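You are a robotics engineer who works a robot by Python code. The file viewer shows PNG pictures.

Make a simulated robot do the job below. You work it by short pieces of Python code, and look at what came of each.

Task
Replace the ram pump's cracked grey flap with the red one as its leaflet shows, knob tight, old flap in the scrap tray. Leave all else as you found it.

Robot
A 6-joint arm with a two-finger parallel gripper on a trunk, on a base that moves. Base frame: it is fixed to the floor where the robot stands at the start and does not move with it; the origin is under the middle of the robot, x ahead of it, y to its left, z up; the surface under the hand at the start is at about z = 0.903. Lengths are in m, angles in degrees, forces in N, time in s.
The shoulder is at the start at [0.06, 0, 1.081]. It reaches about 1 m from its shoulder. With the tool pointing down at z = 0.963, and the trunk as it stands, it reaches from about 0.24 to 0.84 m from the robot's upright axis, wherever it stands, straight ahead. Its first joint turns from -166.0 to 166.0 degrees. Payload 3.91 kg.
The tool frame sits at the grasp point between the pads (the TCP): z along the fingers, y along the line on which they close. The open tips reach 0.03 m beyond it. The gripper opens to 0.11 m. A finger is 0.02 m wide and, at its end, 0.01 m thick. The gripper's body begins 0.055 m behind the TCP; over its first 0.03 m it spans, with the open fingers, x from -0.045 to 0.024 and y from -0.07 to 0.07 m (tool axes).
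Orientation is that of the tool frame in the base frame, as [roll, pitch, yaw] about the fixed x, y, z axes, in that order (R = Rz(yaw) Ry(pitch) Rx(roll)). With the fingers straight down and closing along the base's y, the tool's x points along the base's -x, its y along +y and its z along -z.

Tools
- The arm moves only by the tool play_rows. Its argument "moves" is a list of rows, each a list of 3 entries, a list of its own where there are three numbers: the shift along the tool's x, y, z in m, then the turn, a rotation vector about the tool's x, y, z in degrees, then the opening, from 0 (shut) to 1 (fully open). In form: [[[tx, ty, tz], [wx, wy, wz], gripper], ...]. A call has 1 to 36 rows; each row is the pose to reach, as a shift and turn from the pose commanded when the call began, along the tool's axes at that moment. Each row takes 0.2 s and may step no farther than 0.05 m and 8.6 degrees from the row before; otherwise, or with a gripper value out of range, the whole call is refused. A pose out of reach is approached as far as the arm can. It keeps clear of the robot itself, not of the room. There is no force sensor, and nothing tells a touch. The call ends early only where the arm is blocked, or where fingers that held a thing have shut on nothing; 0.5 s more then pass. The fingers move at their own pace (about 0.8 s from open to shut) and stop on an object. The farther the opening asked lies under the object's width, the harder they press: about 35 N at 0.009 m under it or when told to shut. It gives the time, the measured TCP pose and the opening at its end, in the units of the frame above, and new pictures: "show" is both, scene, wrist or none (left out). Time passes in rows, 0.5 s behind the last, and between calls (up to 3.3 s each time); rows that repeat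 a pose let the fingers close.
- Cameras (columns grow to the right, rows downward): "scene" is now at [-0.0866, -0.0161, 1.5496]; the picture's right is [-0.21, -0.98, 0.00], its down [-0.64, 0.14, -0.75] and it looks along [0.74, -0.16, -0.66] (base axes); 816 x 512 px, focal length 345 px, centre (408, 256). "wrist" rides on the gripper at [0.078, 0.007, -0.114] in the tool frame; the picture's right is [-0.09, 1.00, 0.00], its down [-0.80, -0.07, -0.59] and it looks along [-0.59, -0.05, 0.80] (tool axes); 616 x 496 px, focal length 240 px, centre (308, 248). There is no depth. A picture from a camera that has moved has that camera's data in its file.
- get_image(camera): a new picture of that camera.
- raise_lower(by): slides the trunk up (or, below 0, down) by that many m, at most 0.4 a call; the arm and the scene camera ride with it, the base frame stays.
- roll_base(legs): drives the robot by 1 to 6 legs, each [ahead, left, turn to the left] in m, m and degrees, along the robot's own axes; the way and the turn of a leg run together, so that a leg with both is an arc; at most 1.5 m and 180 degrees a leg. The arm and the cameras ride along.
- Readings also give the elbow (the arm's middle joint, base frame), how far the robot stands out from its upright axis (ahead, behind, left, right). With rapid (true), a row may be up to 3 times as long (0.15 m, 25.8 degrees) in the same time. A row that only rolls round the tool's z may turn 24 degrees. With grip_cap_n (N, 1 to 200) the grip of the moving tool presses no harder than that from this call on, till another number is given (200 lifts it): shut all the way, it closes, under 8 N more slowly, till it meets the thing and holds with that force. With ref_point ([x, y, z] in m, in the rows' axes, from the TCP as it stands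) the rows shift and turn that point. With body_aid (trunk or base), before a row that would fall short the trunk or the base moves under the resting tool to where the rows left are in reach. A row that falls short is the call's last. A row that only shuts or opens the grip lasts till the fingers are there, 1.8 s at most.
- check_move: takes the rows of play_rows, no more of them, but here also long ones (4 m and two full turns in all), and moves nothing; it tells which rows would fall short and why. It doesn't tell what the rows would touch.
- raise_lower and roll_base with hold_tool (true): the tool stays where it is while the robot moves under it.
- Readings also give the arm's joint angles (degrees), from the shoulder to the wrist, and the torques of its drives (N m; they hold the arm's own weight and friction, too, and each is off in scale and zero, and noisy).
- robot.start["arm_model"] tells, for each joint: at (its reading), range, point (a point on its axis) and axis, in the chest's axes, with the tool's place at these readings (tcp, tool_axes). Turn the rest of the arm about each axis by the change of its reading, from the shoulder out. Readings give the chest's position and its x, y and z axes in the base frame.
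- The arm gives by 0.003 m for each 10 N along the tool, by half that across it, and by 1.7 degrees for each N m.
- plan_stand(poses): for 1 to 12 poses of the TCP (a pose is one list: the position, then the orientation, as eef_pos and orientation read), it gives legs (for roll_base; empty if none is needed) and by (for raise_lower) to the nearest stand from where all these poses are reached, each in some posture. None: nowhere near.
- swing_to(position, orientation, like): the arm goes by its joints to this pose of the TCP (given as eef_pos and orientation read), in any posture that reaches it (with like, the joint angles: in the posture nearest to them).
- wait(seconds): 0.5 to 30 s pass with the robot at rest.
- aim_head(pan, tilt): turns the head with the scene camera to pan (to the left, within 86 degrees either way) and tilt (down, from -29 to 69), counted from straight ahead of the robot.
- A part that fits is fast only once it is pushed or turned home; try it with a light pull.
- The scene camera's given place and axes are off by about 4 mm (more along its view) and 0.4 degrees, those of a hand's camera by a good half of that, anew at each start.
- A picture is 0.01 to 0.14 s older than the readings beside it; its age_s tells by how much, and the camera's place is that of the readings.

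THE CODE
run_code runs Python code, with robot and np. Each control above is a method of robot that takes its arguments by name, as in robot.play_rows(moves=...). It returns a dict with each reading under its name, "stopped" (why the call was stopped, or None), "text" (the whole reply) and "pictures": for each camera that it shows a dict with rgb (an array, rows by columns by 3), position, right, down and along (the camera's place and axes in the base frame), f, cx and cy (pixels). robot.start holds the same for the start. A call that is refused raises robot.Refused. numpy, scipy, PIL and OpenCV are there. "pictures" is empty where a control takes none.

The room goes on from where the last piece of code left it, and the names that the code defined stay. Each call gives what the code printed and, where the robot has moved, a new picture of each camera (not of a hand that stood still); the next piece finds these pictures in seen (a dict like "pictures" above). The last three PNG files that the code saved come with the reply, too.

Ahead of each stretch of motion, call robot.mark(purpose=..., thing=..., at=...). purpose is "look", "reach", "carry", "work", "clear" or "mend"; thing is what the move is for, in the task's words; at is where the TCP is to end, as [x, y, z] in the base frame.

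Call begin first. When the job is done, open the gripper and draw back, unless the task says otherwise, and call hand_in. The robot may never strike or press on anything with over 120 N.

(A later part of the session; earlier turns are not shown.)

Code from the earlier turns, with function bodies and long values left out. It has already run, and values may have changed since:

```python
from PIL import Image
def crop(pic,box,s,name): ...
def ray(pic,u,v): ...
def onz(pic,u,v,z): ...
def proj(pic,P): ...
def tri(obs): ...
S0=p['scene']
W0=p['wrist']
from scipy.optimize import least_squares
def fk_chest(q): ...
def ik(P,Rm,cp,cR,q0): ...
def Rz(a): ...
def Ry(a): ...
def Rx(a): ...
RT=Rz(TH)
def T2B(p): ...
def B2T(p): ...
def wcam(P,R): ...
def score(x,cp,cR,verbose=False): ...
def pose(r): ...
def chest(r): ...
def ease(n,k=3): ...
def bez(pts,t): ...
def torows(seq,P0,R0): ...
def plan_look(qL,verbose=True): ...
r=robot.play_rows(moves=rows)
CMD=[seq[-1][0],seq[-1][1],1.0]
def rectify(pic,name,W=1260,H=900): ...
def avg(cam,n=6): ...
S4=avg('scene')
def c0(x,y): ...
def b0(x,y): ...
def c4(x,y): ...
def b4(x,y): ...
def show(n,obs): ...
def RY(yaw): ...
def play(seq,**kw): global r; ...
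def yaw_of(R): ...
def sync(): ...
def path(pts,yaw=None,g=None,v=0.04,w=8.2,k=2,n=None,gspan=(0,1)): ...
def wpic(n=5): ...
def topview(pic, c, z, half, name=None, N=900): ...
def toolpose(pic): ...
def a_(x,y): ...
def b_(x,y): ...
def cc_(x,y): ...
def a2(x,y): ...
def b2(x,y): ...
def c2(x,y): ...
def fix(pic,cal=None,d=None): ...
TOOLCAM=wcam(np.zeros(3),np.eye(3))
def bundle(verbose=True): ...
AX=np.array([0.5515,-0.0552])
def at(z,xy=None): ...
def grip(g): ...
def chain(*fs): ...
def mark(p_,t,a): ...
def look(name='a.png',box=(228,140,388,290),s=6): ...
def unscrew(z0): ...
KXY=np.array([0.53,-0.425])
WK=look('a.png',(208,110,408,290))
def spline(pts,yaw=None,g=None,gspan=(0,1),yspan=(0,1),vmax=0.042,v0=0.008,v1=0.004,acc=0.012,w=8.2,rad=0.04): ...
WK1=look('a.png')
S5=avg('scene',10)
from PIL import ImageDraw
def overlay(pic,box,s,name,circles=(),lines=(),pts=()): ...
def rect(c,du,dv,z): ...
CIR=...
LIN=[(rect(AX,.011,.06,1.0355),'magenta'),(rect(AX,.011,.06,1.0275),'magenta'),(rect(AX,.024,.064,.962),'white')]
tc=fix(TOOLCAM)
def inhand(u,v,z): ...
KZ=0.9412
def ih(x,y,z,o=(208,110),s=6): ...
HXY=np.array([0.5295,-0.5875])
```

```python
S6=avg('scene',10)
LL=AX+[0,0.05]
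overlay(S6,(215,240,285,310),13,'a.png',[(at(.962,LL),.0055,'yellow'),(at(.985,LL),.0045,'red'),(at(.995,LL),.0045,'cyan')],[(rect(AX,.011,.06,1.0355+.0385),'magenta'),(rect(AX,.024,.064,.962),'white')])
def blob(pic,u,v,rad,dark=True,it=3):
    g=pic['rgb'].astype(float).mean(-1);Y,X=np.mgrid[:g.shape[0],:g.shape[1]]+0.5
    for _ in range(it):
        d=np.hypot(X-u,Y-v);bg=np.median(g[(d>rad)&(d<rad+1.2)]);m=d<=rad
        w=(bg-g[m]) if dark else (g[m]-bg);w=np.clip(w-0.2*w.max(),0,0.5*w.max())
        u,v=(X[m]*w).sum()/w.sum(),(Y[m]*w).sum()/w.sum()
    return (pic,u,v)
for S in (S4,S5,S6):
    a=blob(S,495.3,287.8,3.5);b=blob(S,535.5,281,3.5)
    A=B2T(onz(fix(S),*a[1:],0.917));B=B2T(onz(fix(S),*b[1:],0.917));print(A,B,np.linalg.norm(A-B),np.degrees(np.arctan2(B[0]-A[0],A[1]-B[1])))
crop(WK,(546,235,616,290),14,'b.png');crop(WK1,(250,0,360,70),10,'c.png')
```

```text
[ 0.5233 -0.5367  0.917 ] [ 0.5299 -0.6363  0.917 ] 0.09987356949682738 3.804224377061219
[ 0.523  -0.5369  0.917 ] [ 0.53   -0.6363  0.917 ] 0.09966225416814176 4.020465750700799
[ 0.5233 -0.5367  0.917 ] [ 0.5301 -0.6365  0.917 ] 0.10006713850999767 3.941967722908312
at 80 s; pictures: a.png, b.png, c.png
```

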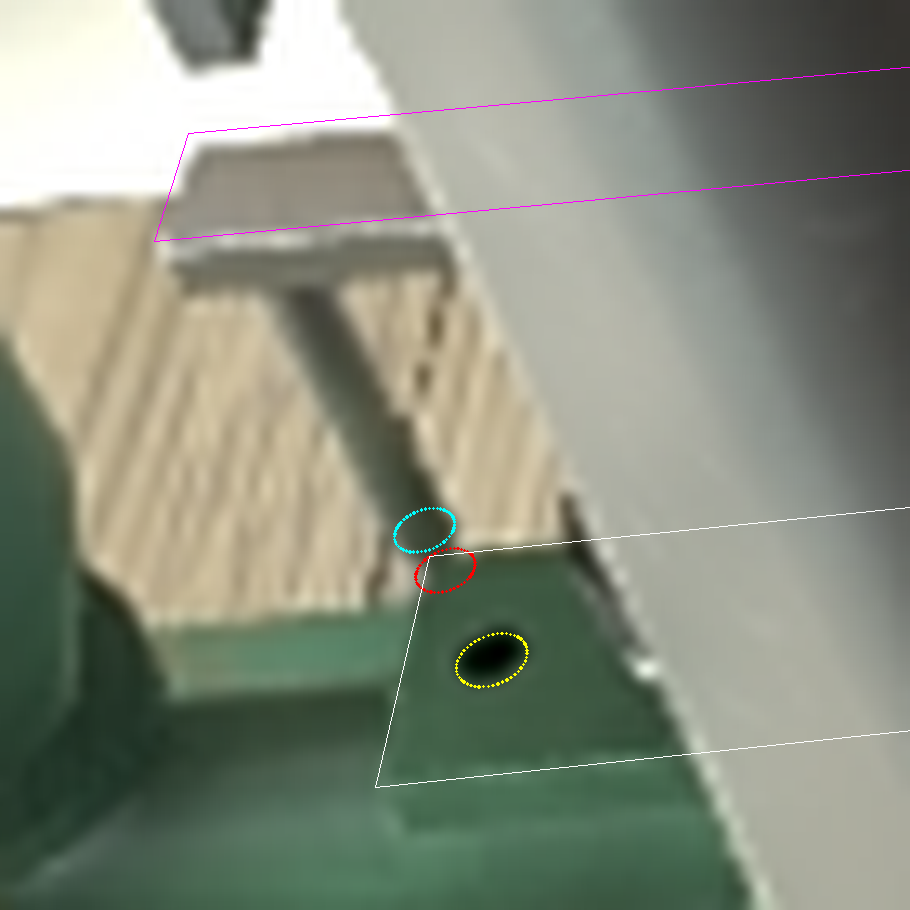

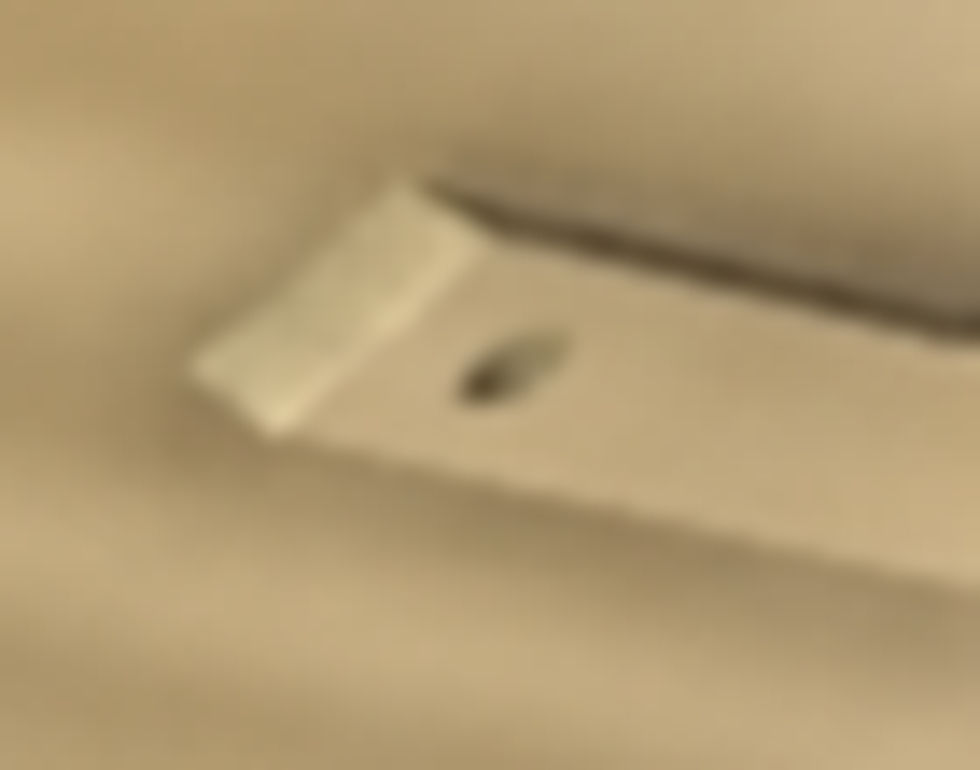

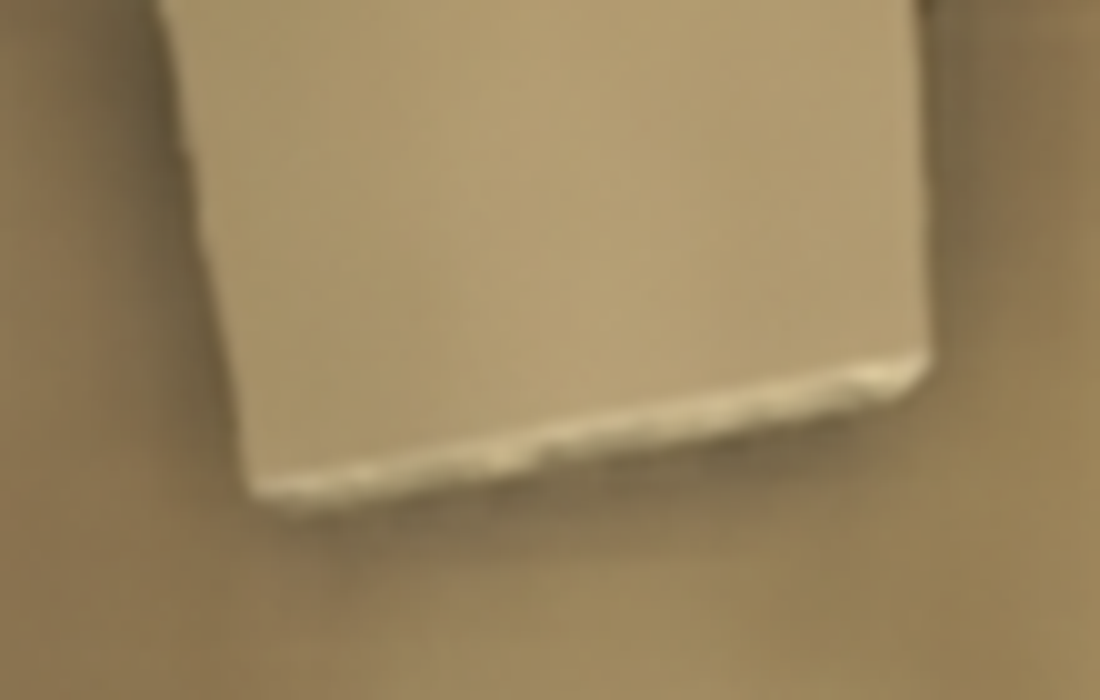

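```python
def showf(n,obs):
    P,e=tri([(fix(o[0]),o[1],o[2]) for o in obs]);print(n,B2T(P),np.round(e,1).tolist());return B2T(P)
hA=showf('holder far corner',[(WK,546+490/14,235+237/14),(WK1,250+24.8,48.8)])
hB=showf('holder near corner',[(WK,546+280/14,235+435/14),(WK1,250+93.2,35.2)])
hL=showf('left hole',[(WK,546+512/14,235+367/14),blob(S6,495.3,287.8,3.5)])
print((hA+hB)/2,np.degrees(np.arctan2(hA[1]-hB[1],hA[0]-hB[0])))
HXY=np.array([0.5265,-0.5865])
play(spline([at(1.18),at(1.18,HXY),at(1.05,HXY)],rad=[(0.025,0.06),(0.25,0.12)],yaw=93.9,yspan=(0.2,0.9),v1=0.004))
WH0=look('a.png',(238,70,378,190),8)
```

```text
holder far corner [ 0.5358 -0.515   0.9184] [[1.1, -0.5], [3.1, 0.8]]
holder near corner [ 0.5063 -0.5171  0.9194] [[0.7, -0.5], [2.6, 0.4]]
left hole [ 0.5213 -0.5354  0.9186] [[0.7, 0.1], [-0.2, 0.3]]
[ 0.521  -0.5161  0.9189] 4.079710753493706
t 84.9 stopped None pos [ 0.5237 -0.5874  1.0517] err mm [-2.8 -0.9  1.7] rot err [ 0.29  0.12 -0.2 ] w 0.022 
   q [38.0, 29.4, 0.0, 90.4, 0.2, 60.4, -131.7] tau [0.29, -17.78, 0.53, -6.9, -1.1, 0.01, -0.08]
   cam-derived [ 0.5252 -0.5873  1.0507] d mm [-1.3 -0.8  0.7] yaw 93.64
at 85 s; pictures: scene, wrist, a.png
```

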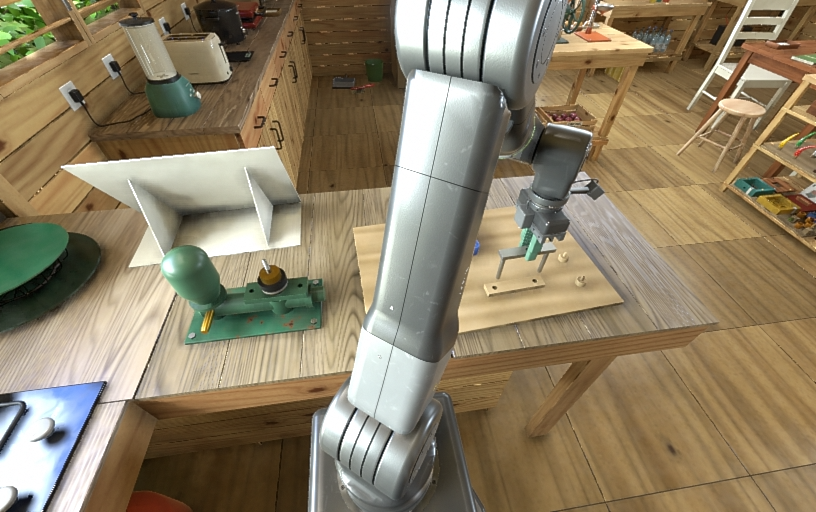

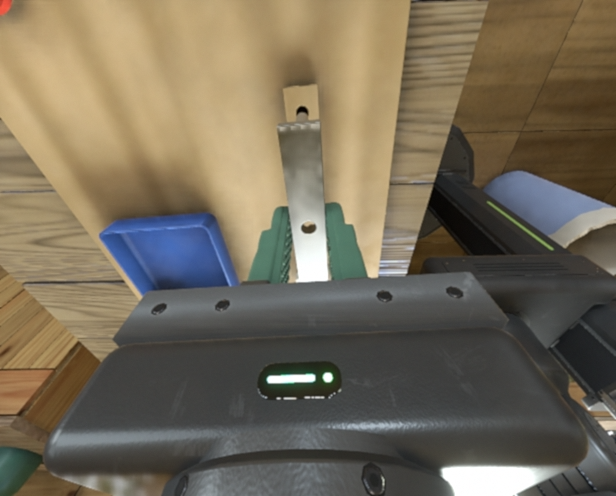

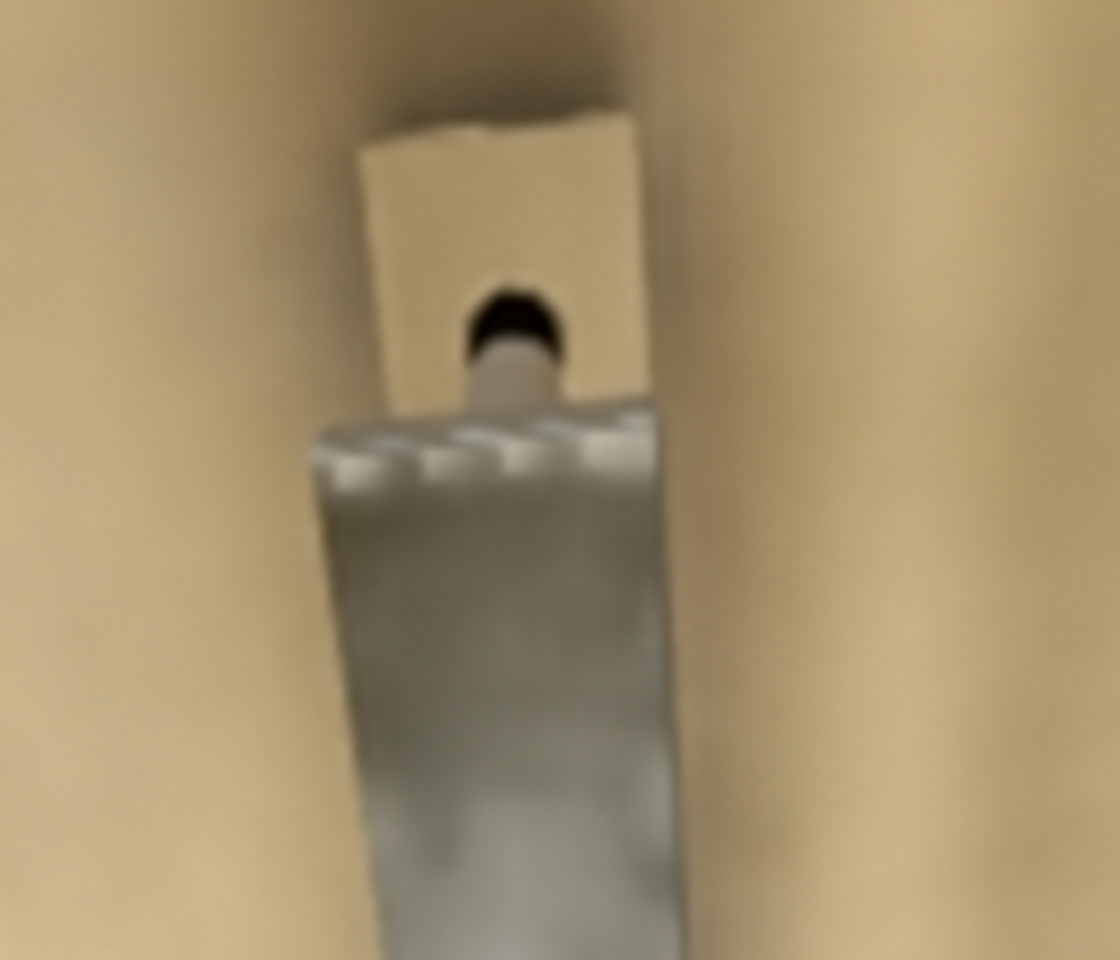

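```python
S7=avg('scene',10)
play(spline([at(1.0165,HXY)],yaw=94.1,vmax=0.008,v1=0.002,acc=0.003))
if r['eef_pos'][2]<1.0195:
    play(path([at(1.0095,HXY)],n=3))
WH1=look('a.png',(208,70,408,270),5)
crop(S7,(470,220,580,305),10,'b.png');crop(avg('scene'),(470,220,580,305),10,'c.png')
```

```text
t 86.4 stopped None pos [ 0.5254 -0.5864  1.018 ] err mm [-1.1  0.1  1.5] rot err [0.07 0.41 0.1 ] w 0.022 
   q [37.7, 32.5, 0.0, 92.7, -0.3, 55.0, -131.6] tau [0.64, -18.63, 0.79, -6.29, -1.02, 0.0, -0.13]
t 87.4 stopped None pos [ 0.5264 -0.5862  1.0099] err mm [-0.1  0.3  0.4] rot err [-0.03  0.4   0.1 ] w 0.022 
   q [37.7, 33.2, 0.0, 93.0, -0.3, 53.9, -131.6] tau [0.39, -18.37, 0.51, -6.25, -0.87, -0.03, -0.17]
   cam-derived [ 0.5258 -0.5861  1.0091] d mm [-0.7  0.4 -0.4] yaw 94.04
at 87 s; pictures: scene, wrist, a.png, b.png, c.png
```

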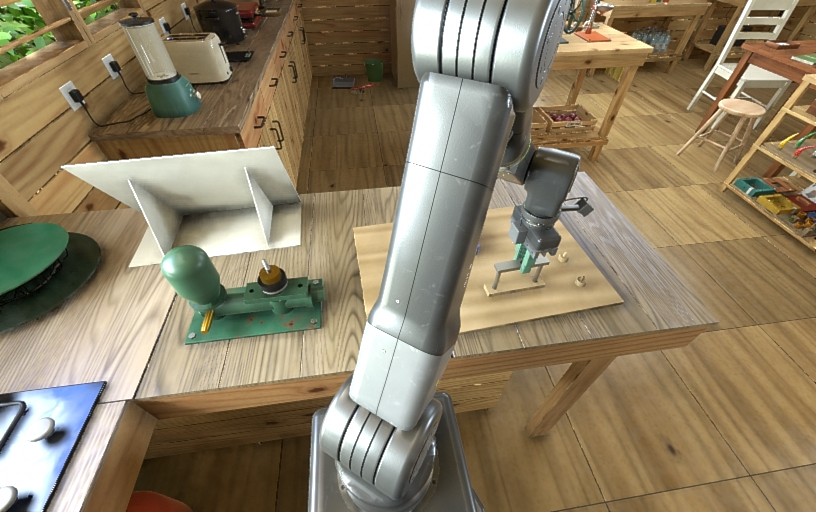

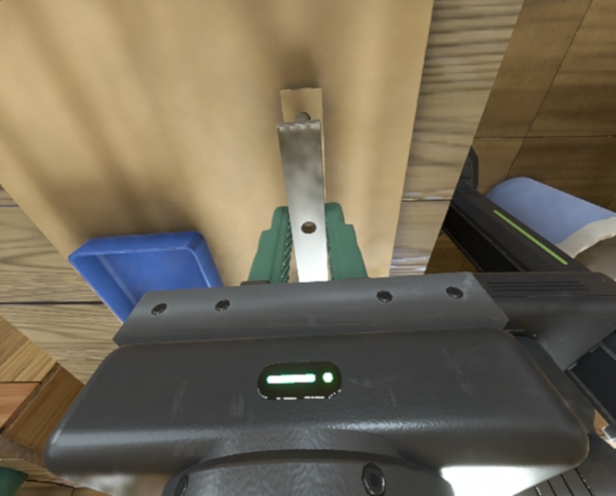

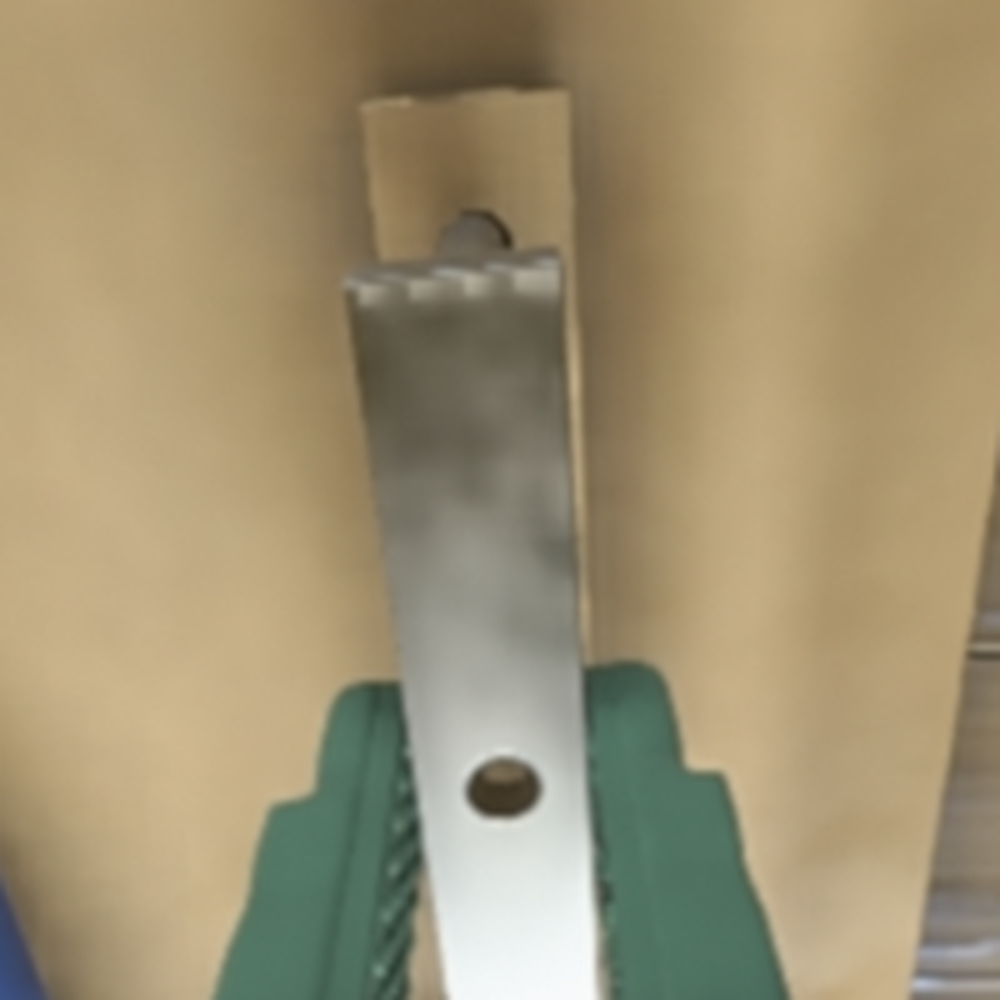

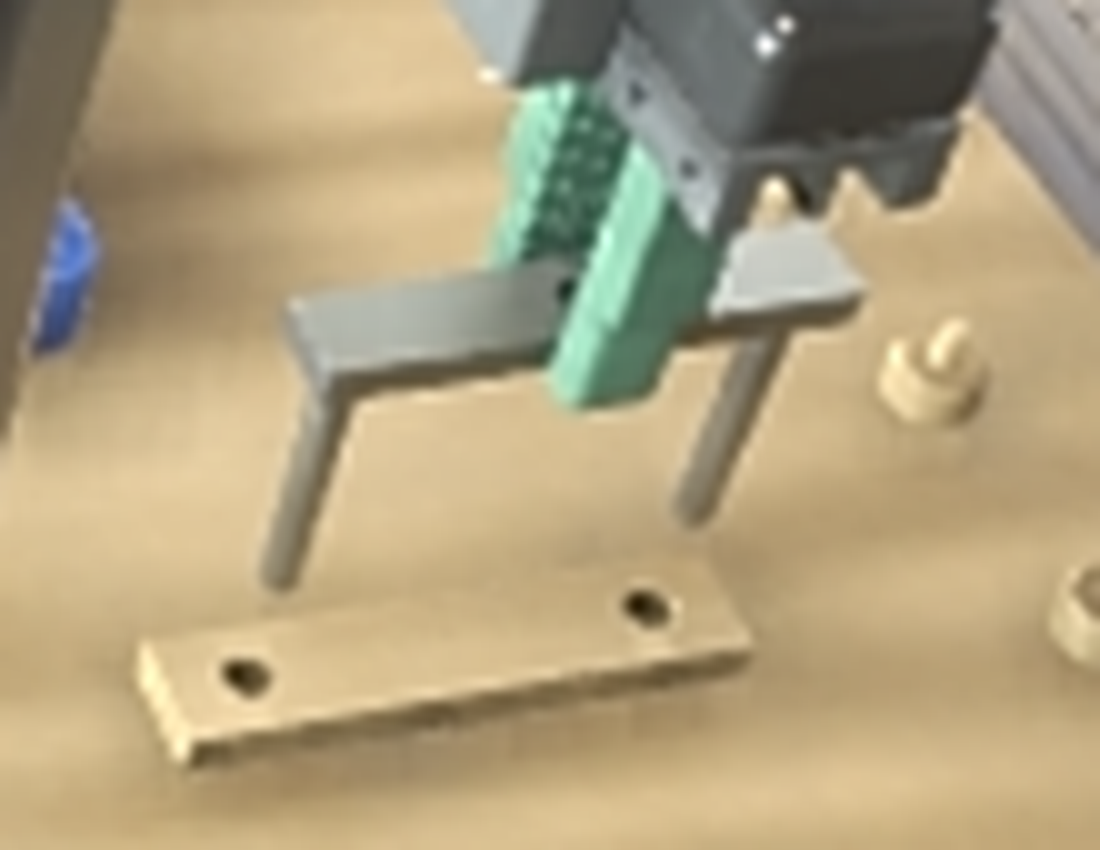

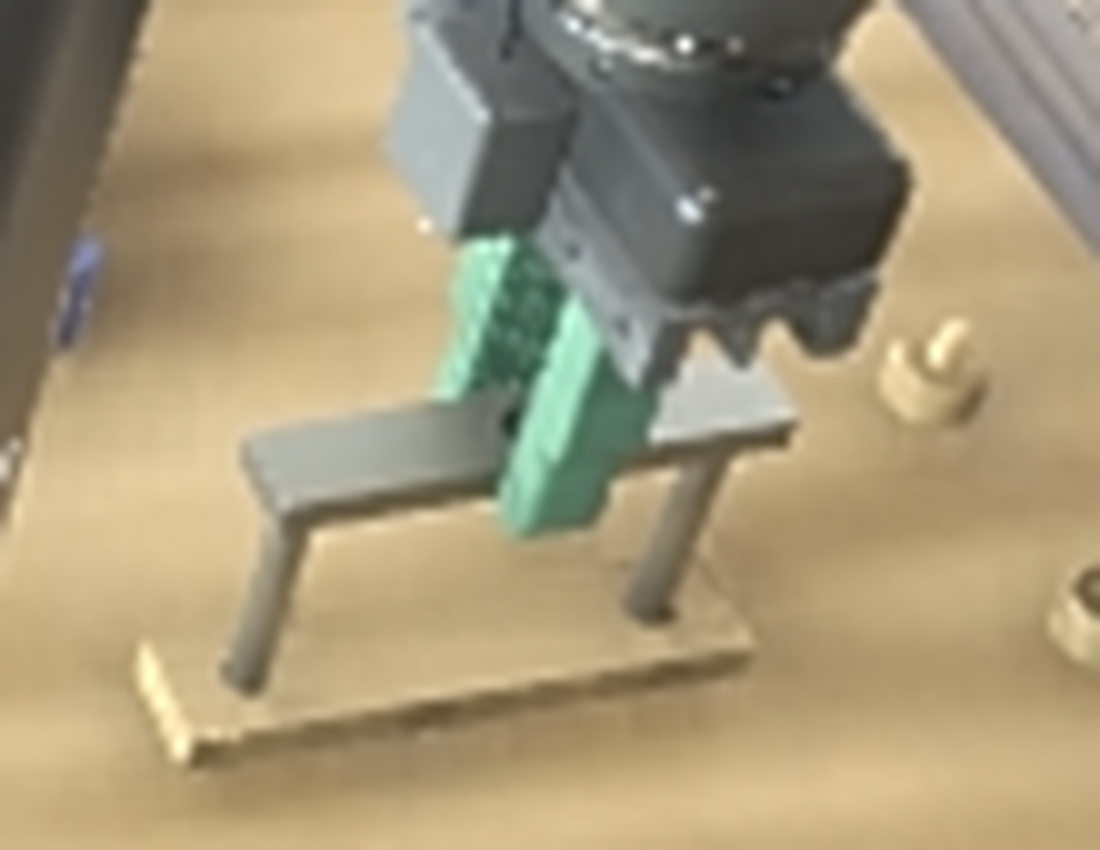

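```python
play(path([at(1.0065,HXY)],n=2))
HZ=max(1.0065,r['eef_pos'][2]-0.0005)
mark('clear','bridge',at(1.07,HXY))
play(chain(lambda:path([at(HZ,HXY)],n=1),lambda:grip(0.4)) if HZ>1.0075 else grip(0.4))
HZ=B2T(CMD[0])[2]
WH2=look('a.png',(208,70,408,270),5)
mark('reach','brass weight',at(1.033))
play(spline([at(1.115,HXY),at(1.115),at(1.033)],rad=[(0.08,0.15),(0.08,0.035)],g=0.53,gspan=(0.3,0.7),v1=0.003))
WR0=look('b.png')
overlay(S7,(235,248,315,310),14,'c.png',[(at(1.017),.019,'yellow'),(at(0.999),.019,'yellow'),(at(0.999),.0265,'cyan'),(at(0.983),.0265,'cyan'),(at(0.977),.0265,'red')],[],[(at(1.05),'red')])
```

```text
t 88.2 stopped None pos [ 0.527  -0.5857  1.0073] err mm [0.5 0.8 0.8] rot err [-0.02  0.3   0.1 ] w 0.022 
   q [37.6, 33.4, 0.0, 93.3, -0.3, 53.4, -131.5] tau [-0.1, -18.55, 0.98, -6.05, -0.97, -0.02, -0.1]
t 89.0 stopped None pos [ 0.527  -0.5857  1.0077] err mm [0.5 0.8 1.2] rot err [-0.03  0.4   0.1 ] w 0.044 
   q [37.6, 33.4, 0.0, 93.2, -0.3, 53.5, -131.6] tau [0.17, -17.04, 0.58, -5.53, -0.79, 0.09, -0.12]
   cam-derived [ 0.5262 -0.5858  1.0075] d mm [-0.3  0.7  1. ] yaw 94.21
t 93.8 stopped None pos [ 0.5505 -0.0538  1.0349] err mm [-1.   1.4  1.9] rot err [0.08 0.31 0.1 ] w 0.0582 
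   q [-39.5, 24.7, 0.0, 101.5, 0.2, 53.9, -54.7] tau [-0.32, -14.29, 0.44, -6.0, -0.86, 0.14, -0.09]
   cam-derived [ 0.5508 -0.0545  1.0331] d mm [-0.7  0.7  0.1] yaw 94.14
at 94 s; pictures: scene, wrist, a.png, b.png, c.png
```

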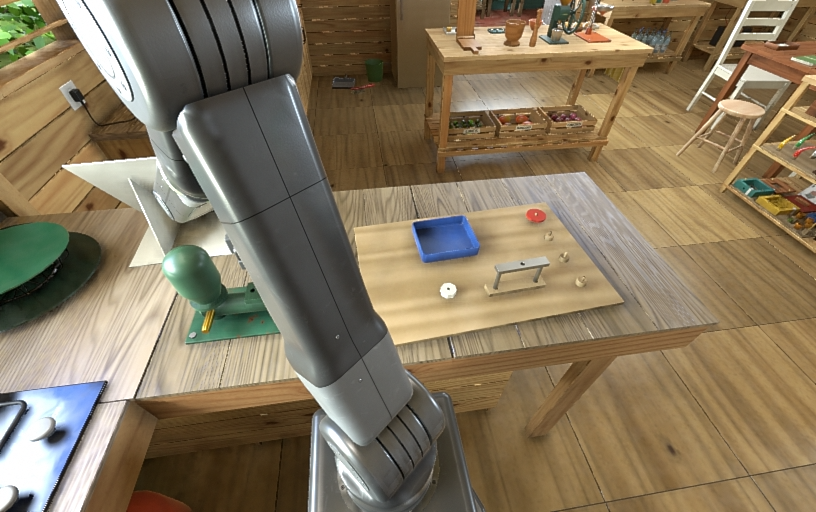

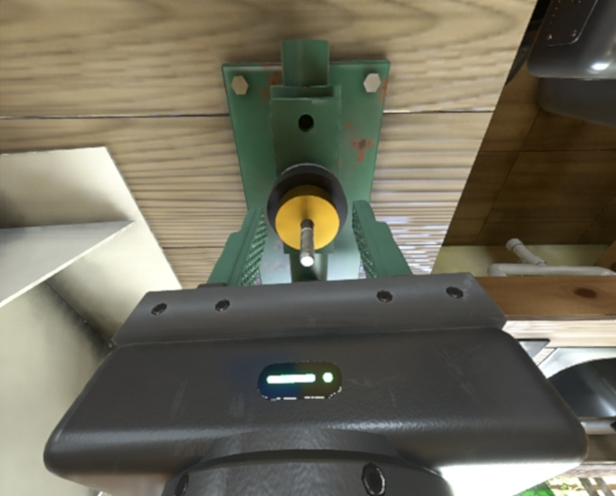

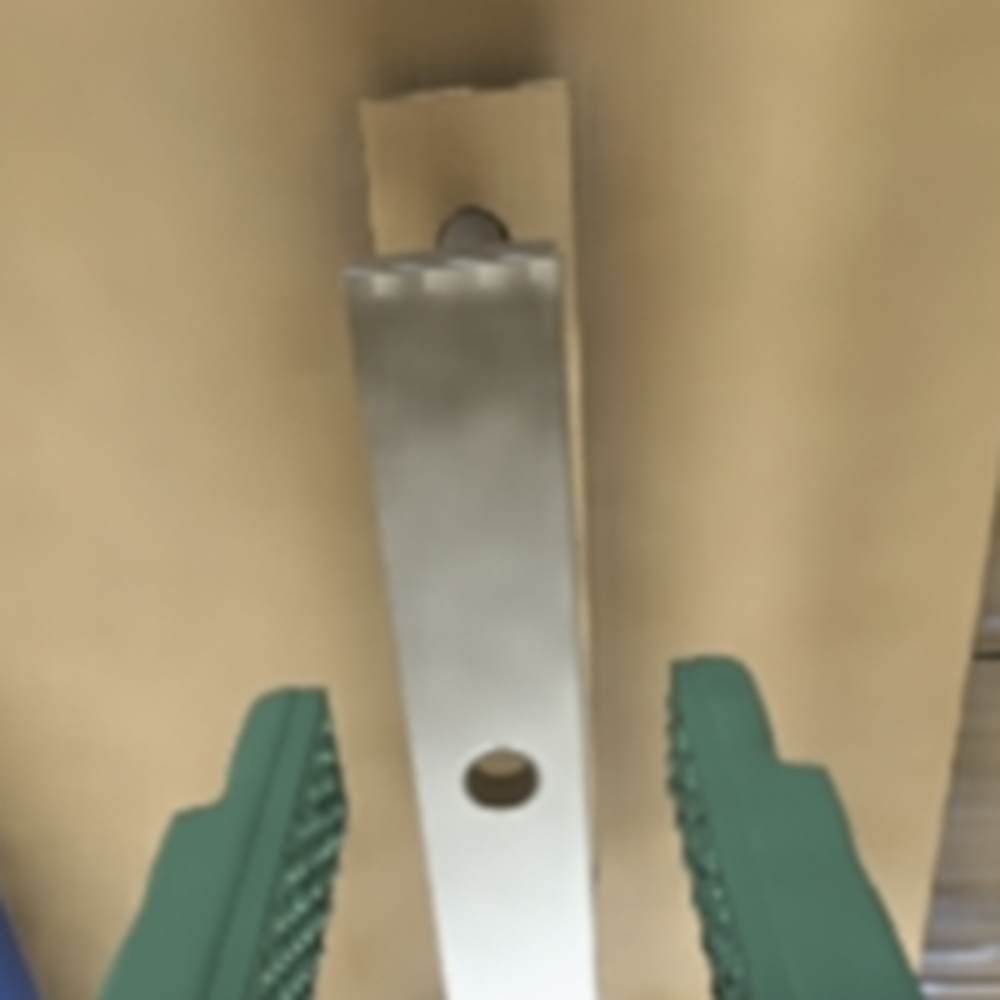

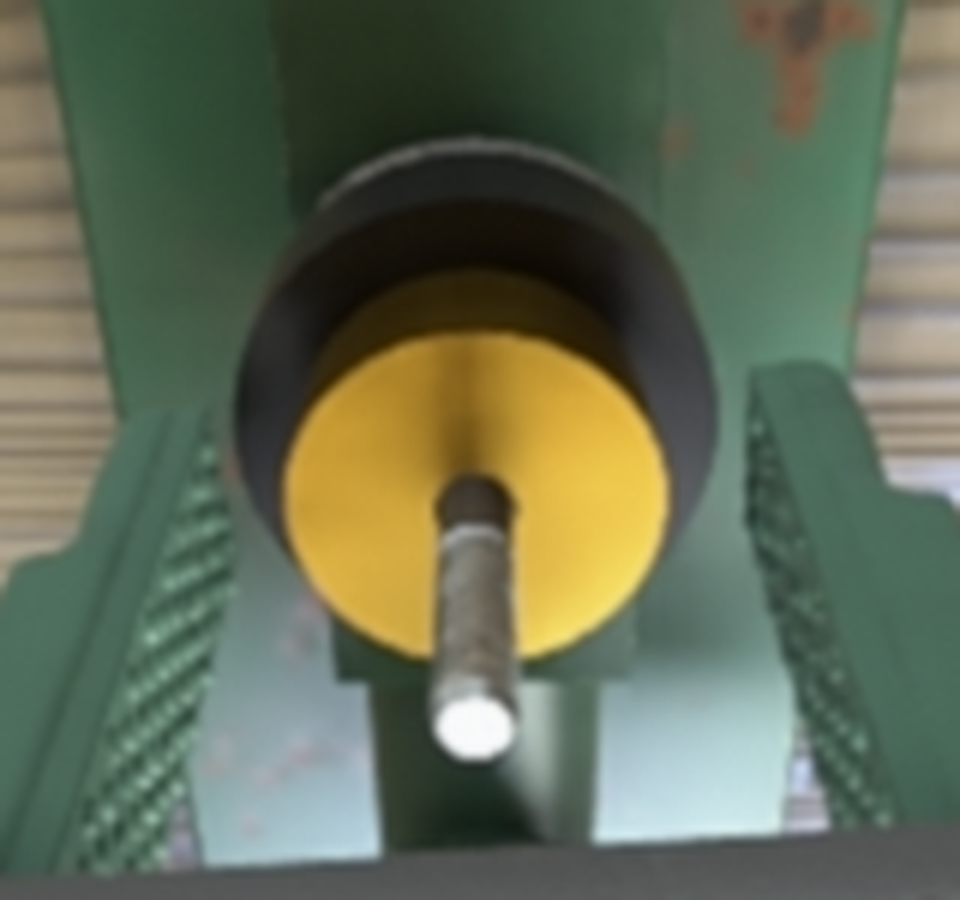

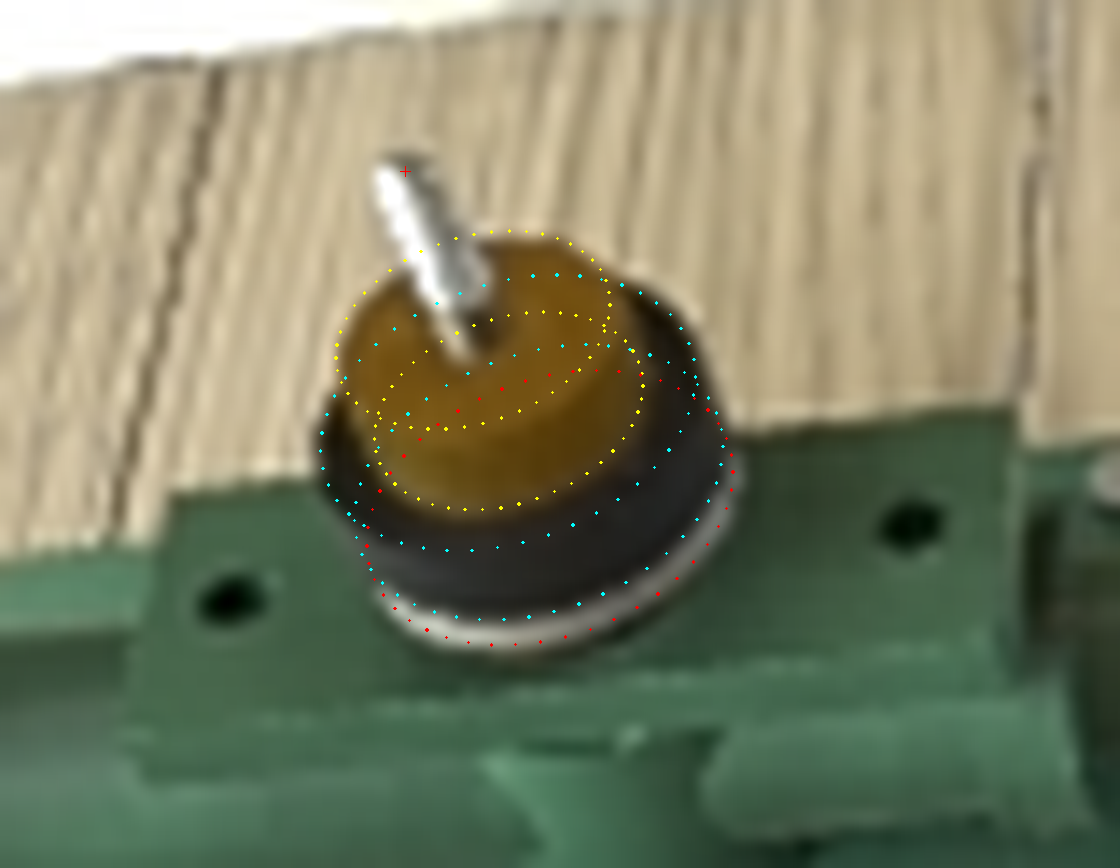

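```python
from scipy.ndimage import map_coordinates, gaussian_filter
def fitcircle(pic,c,rad,z,angs=None,span=0.003,cam=None,it=3,fixr=False):
    """edge fit of a circle on tool-frame plane z; returns centre, radius, rms"""
    cam=cam or tc;img=pic['rgb'].astype(float);c=np.array(c,float)
    A=np.radians(np.arange(0,360,4) if angs is None else np.array(angs))
    for k in range(it):
        rs=rad+np.linspace(-span,span,61)/(1+k*.5);pts=[]
        for a in A:
            P=np.stack([c[0]+rs*np.cos(a),c[1]+rs*np.sin(a),np.full_like(rs,z)],-1);uv=proj(cam,P)-.5
            pr=np.stack([map_coordinates(img[...,j],[uv[:,1],uv[:,0]],order=1) for j in range(3)],-1)
            gr=np.linalg.norm(gaussian_filter(pr,(4,0),order=(1,0),mode='nearest'),axis=1);pts.append(P[gr.argmax(),:2])
        pts=np.array(pts)
        s=least_squares(lambda x:np.linalg.norm(pts-x[:2],axis=1)-(rad if fixr else x[2]),[*c,rad],loss='cauchy',f_scale=0.0002)
        c=s.x[:2];rad=rad if fixr else s.x[2]
    return (c*1000).round(2),round(rad*2000,2),round(np.median(np.abs(s.fun))*1000,2)
def ih2(x,y,z): return ih(x,y,z,(228,140))
for z in (0.016,0.018,0.02): print(z,fitcircle(WR0,[0,0],.02,z))
for z in (-0.017,-0.018,-0.019): print('stem',ih2(475,727,z))
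play(chain(lambda:path([at(1.032)],n=1),lambda:grip(0.)))
WR1=look('a.png')
BXY=np.array([0.53,-0.36])
mark('carry','brass weight',at(0.94,BXY))
play(spline([at(1.10)],vmax=0.016,v0=0.004,v1=0.008,acc=0.006))
WR2=look('b.png')
FA=list(range(-64,65,4))+list(range(116,245,4))
for z in (0.016,0.018,0.02): print(z,fitcircle(WR2,[0,0],.02,z,FA),fitcircle(WR2,[0,0],.0045,z,span=.002))
```

```text
0.016 (array([ 2.25, -0.58]), np.float64(39.89), np.float64(0.09))
0.018 (array([ 1.05, -0.69]), np.float64(40.5), np.float64(0.09))
0.02 (array([-0.14, -0.8 ]), np.float64(41.12), np.float64(0.1))
stem [ 0.0002 -0.0007 -0.017 ]
stem [ 0.0011 -0.0006 -0.018 ]
stem [ 0.0019 -0.0005 -0.019 ]
t 95.1 stopped None pos [ 0.5512 -0.054   1.0323] err mm [-0.3  1.2  0.3] rot err [-0.11  0.09 -0.  ] w 0.0382 
   q [-39.6, 24.8, 0.0, 101.7, 0.0, 53.6, -54.5] tau [-0.2, -13.42, 0.63, -4.21, -0.54, 0.48, -0.1]
   cam-derived [ 0.5503 -0.0528  1.0317] d mm [-1.2  2.4 -0.3] yaw 94.25
t 97.4 stopped None pos [ 0.5524 -0.0563  1.0994] err mm [ 0.9 -1.1 -0.6] rot err [-0.11  0.19 -0.  ] w 0.0382 
   q [-39.2, 18.7, 0.0, 96.5, 0.0, 65.0, -54.9] tau [0.56, -13.74, 0.72, -6.95, -1.07, 0.12, -0.14]
   cam-derived [ 0.5527 -0.0552  1.1005] d mm [ 1.2 -0.   0.5] yaw 94.18
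0.016 (array([1.1 , 0.01]), np.float64(40.37), np.float64(0.08)) (array([1.18, 0.02]), np.float64(8.33), np.float64(0.06))
0.018 (array([-0.12, -0.09]), np.float64(41.0), np.float64(0.1)) (array([-0.04, -0.08]), np.float64(8.46), np.float64(0.06))
0.02 (array([-1.33, -0.19]), np.float64(41.62), np.float64(0.1)) (array([-1.25, -0.19]), np.float64(8.59), np.float64(0.06))
at 97 s; pictures: scene, wrist, a.png, b.png
```

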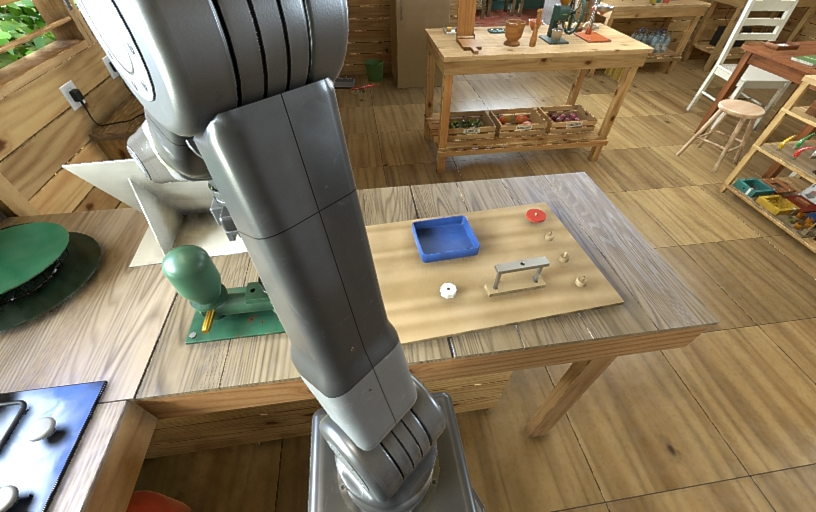

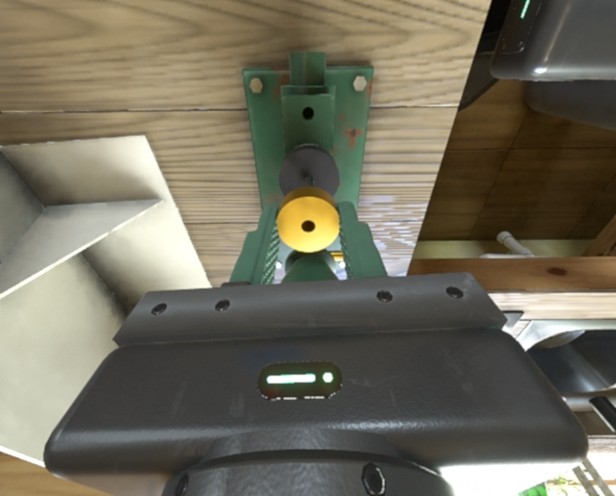

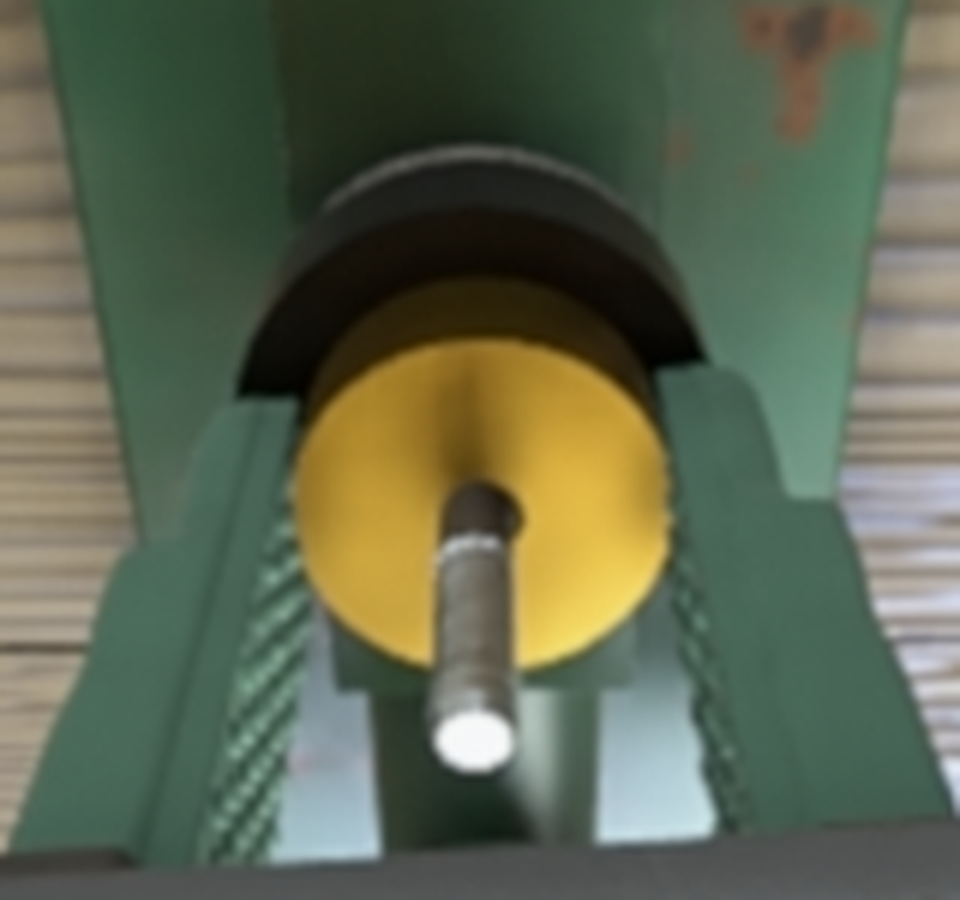

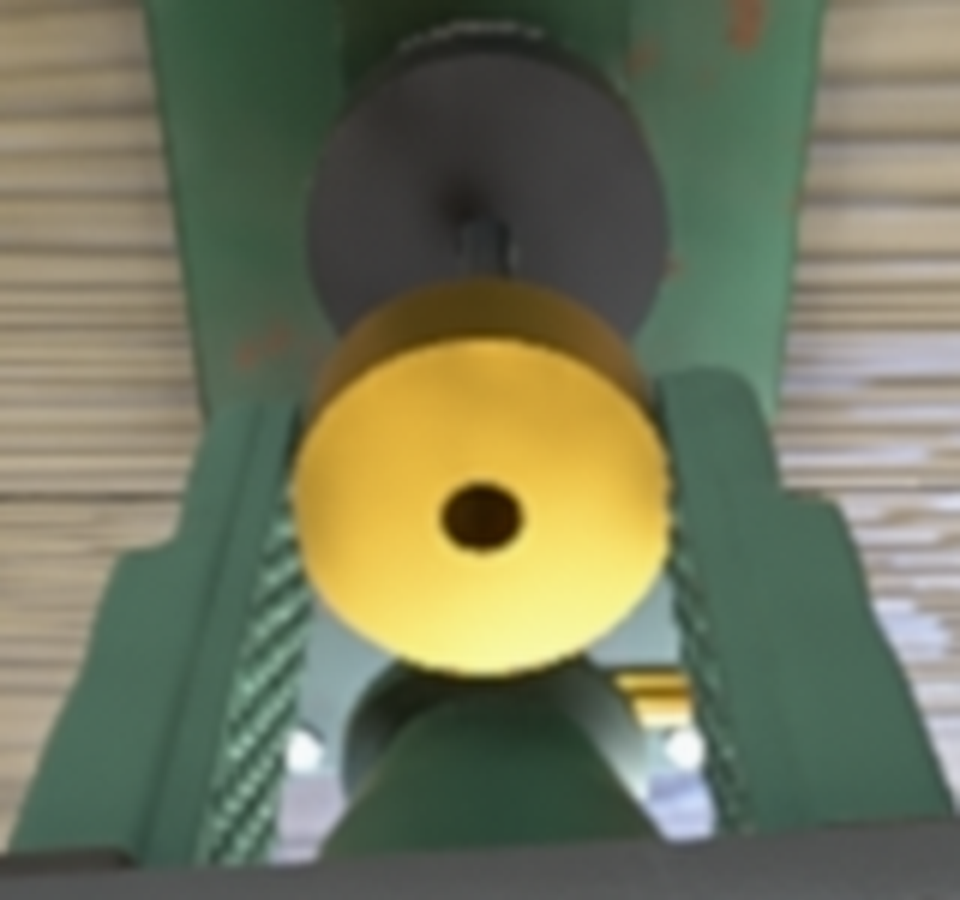

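```python
def zerr():
    w=robot.get_image(camera='wrist')['pictures']['wrist']
    return (r['eef_pos'][2]+toolpose(w)[0][2])/2-CMD[0][2]
play(spline([at(1.103,BXY),at(0.9395,BXY)],rad=[(0.17,0.13)],v1=0.002))
print(zerr())
WR3=look('a.png')
```

```text
t 101.6 stopped None pos [ 0.5297 -0.3593  0.9423] err mm [-0.3  0.7  2.8] rot err [-0.11  0.19 -0.  ] w 0.0382 
   q [6.8, 30.9, 0.0, 115.9, -0.2, 33.3, -100.8] tau [-0.21, -14.01, 0.71, -2.68, -0.66, -0.07, -0.09]
0.001694029156154242
   cam-derived [ 0.5288 -0.3602  0.9401] d mm [-1.2 -0.2  0.6] yaw 94.2
at 102 s; pictures: scene, wrist, a.png
```

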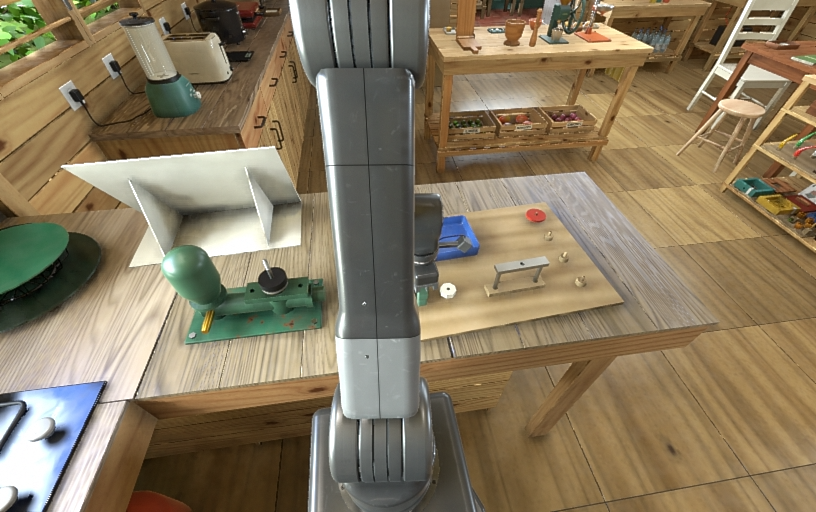

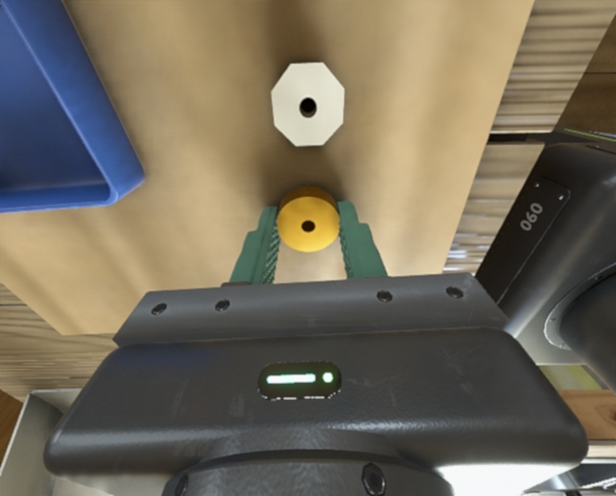

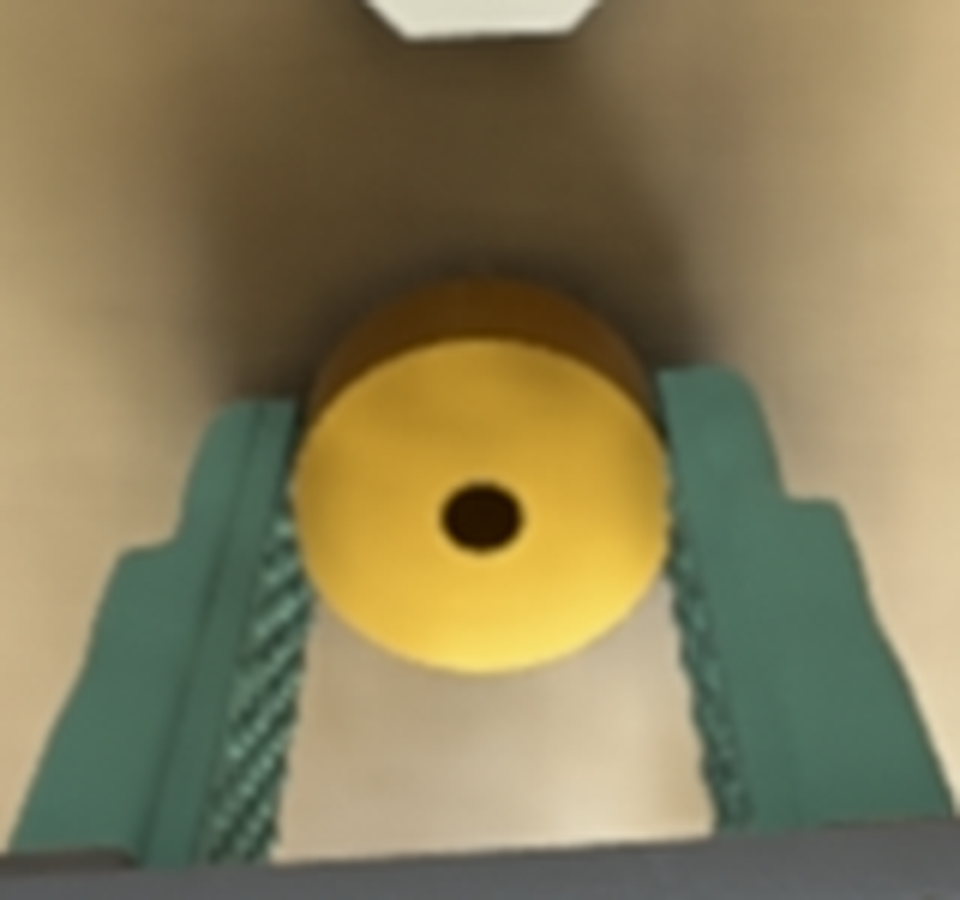

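```python
S8=avg('scene',10)
mark('clear','brass weight',at(1.0,BXY))
play(grip(0.51));BZ=0.9395
WR4=wpic();print(fitcircle(WR3,[0,0],.0205,.018,FA),fitcircle(WR4,[0,0],.0205,.018))
mark('reach','black weight',at(1.016))
play(spline([at(1.11,BXY),at(1.11),at(1.016)],rad=[(0.135,0.13),(0.08,0.04)],g=0.66,gspan=(0.3,0.7),v1=0.003))
WN0=look('a.png')
overlay(S8,(235,248,315,310),14,'c.png',[(at(0.999),.027,'cyan'),(at(0.983),.027,'cyan'),(at(0.977),.027,'red')],[],[(at(1.05),'red')])
for z in (0.016,0.018,0.02): print(z,fitcircle(WN0,[0,0],.027,z))
```

```text
t 102.3 stopped None pos [ 0.5305 -0.3601  0.9415] err mm [ 0.5 -0.1  2. ] rot err [-0.01  0.2   0.  ] w 0.0559 
   q [6.9, 31.0, 0.0, 115.8, -0.2, 33.4, -100.8] tau [0.2, -14.26, 0.68, -2.48, -0.59, 0.09, -0.07]
(array([ 0.01, -0.09]), np.float64(40.77), np.float64(0.1)) (array([1.61, 0.8 ]), np.float64(39.74), np.float64(0.05))
t 106.7 stopped None pos [ 0.5509 -0.057   1.0171] err mm [-0.6 -1.8  1.1] rot err [-0.  0.  0.] w 0.073 
   q [-39.4, 26.2, 0.0, 102.9, 0.1, 50.8, -54.7] tau [0.37, -13.76, 0.67, -5.29, -0.73, 0.01, -0.13]
   cam-derived [ 0.5505 -0.0549  1.0169] d mm [-1.   0.3  0.9] yaw 94.22
0.016 (array([ 0.52, -0.89]), np.float64(55.18), np.float64(0.13))
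0.018 (array([-0.71, -1.01]), np.float64(56.04), np.float64(0.13))
0.02 (array([-1.93, -1.12]), np.float64(56.89), np.float64(0.13))
at 107 s; pictures: scene, wrist, a.png, c.png
```

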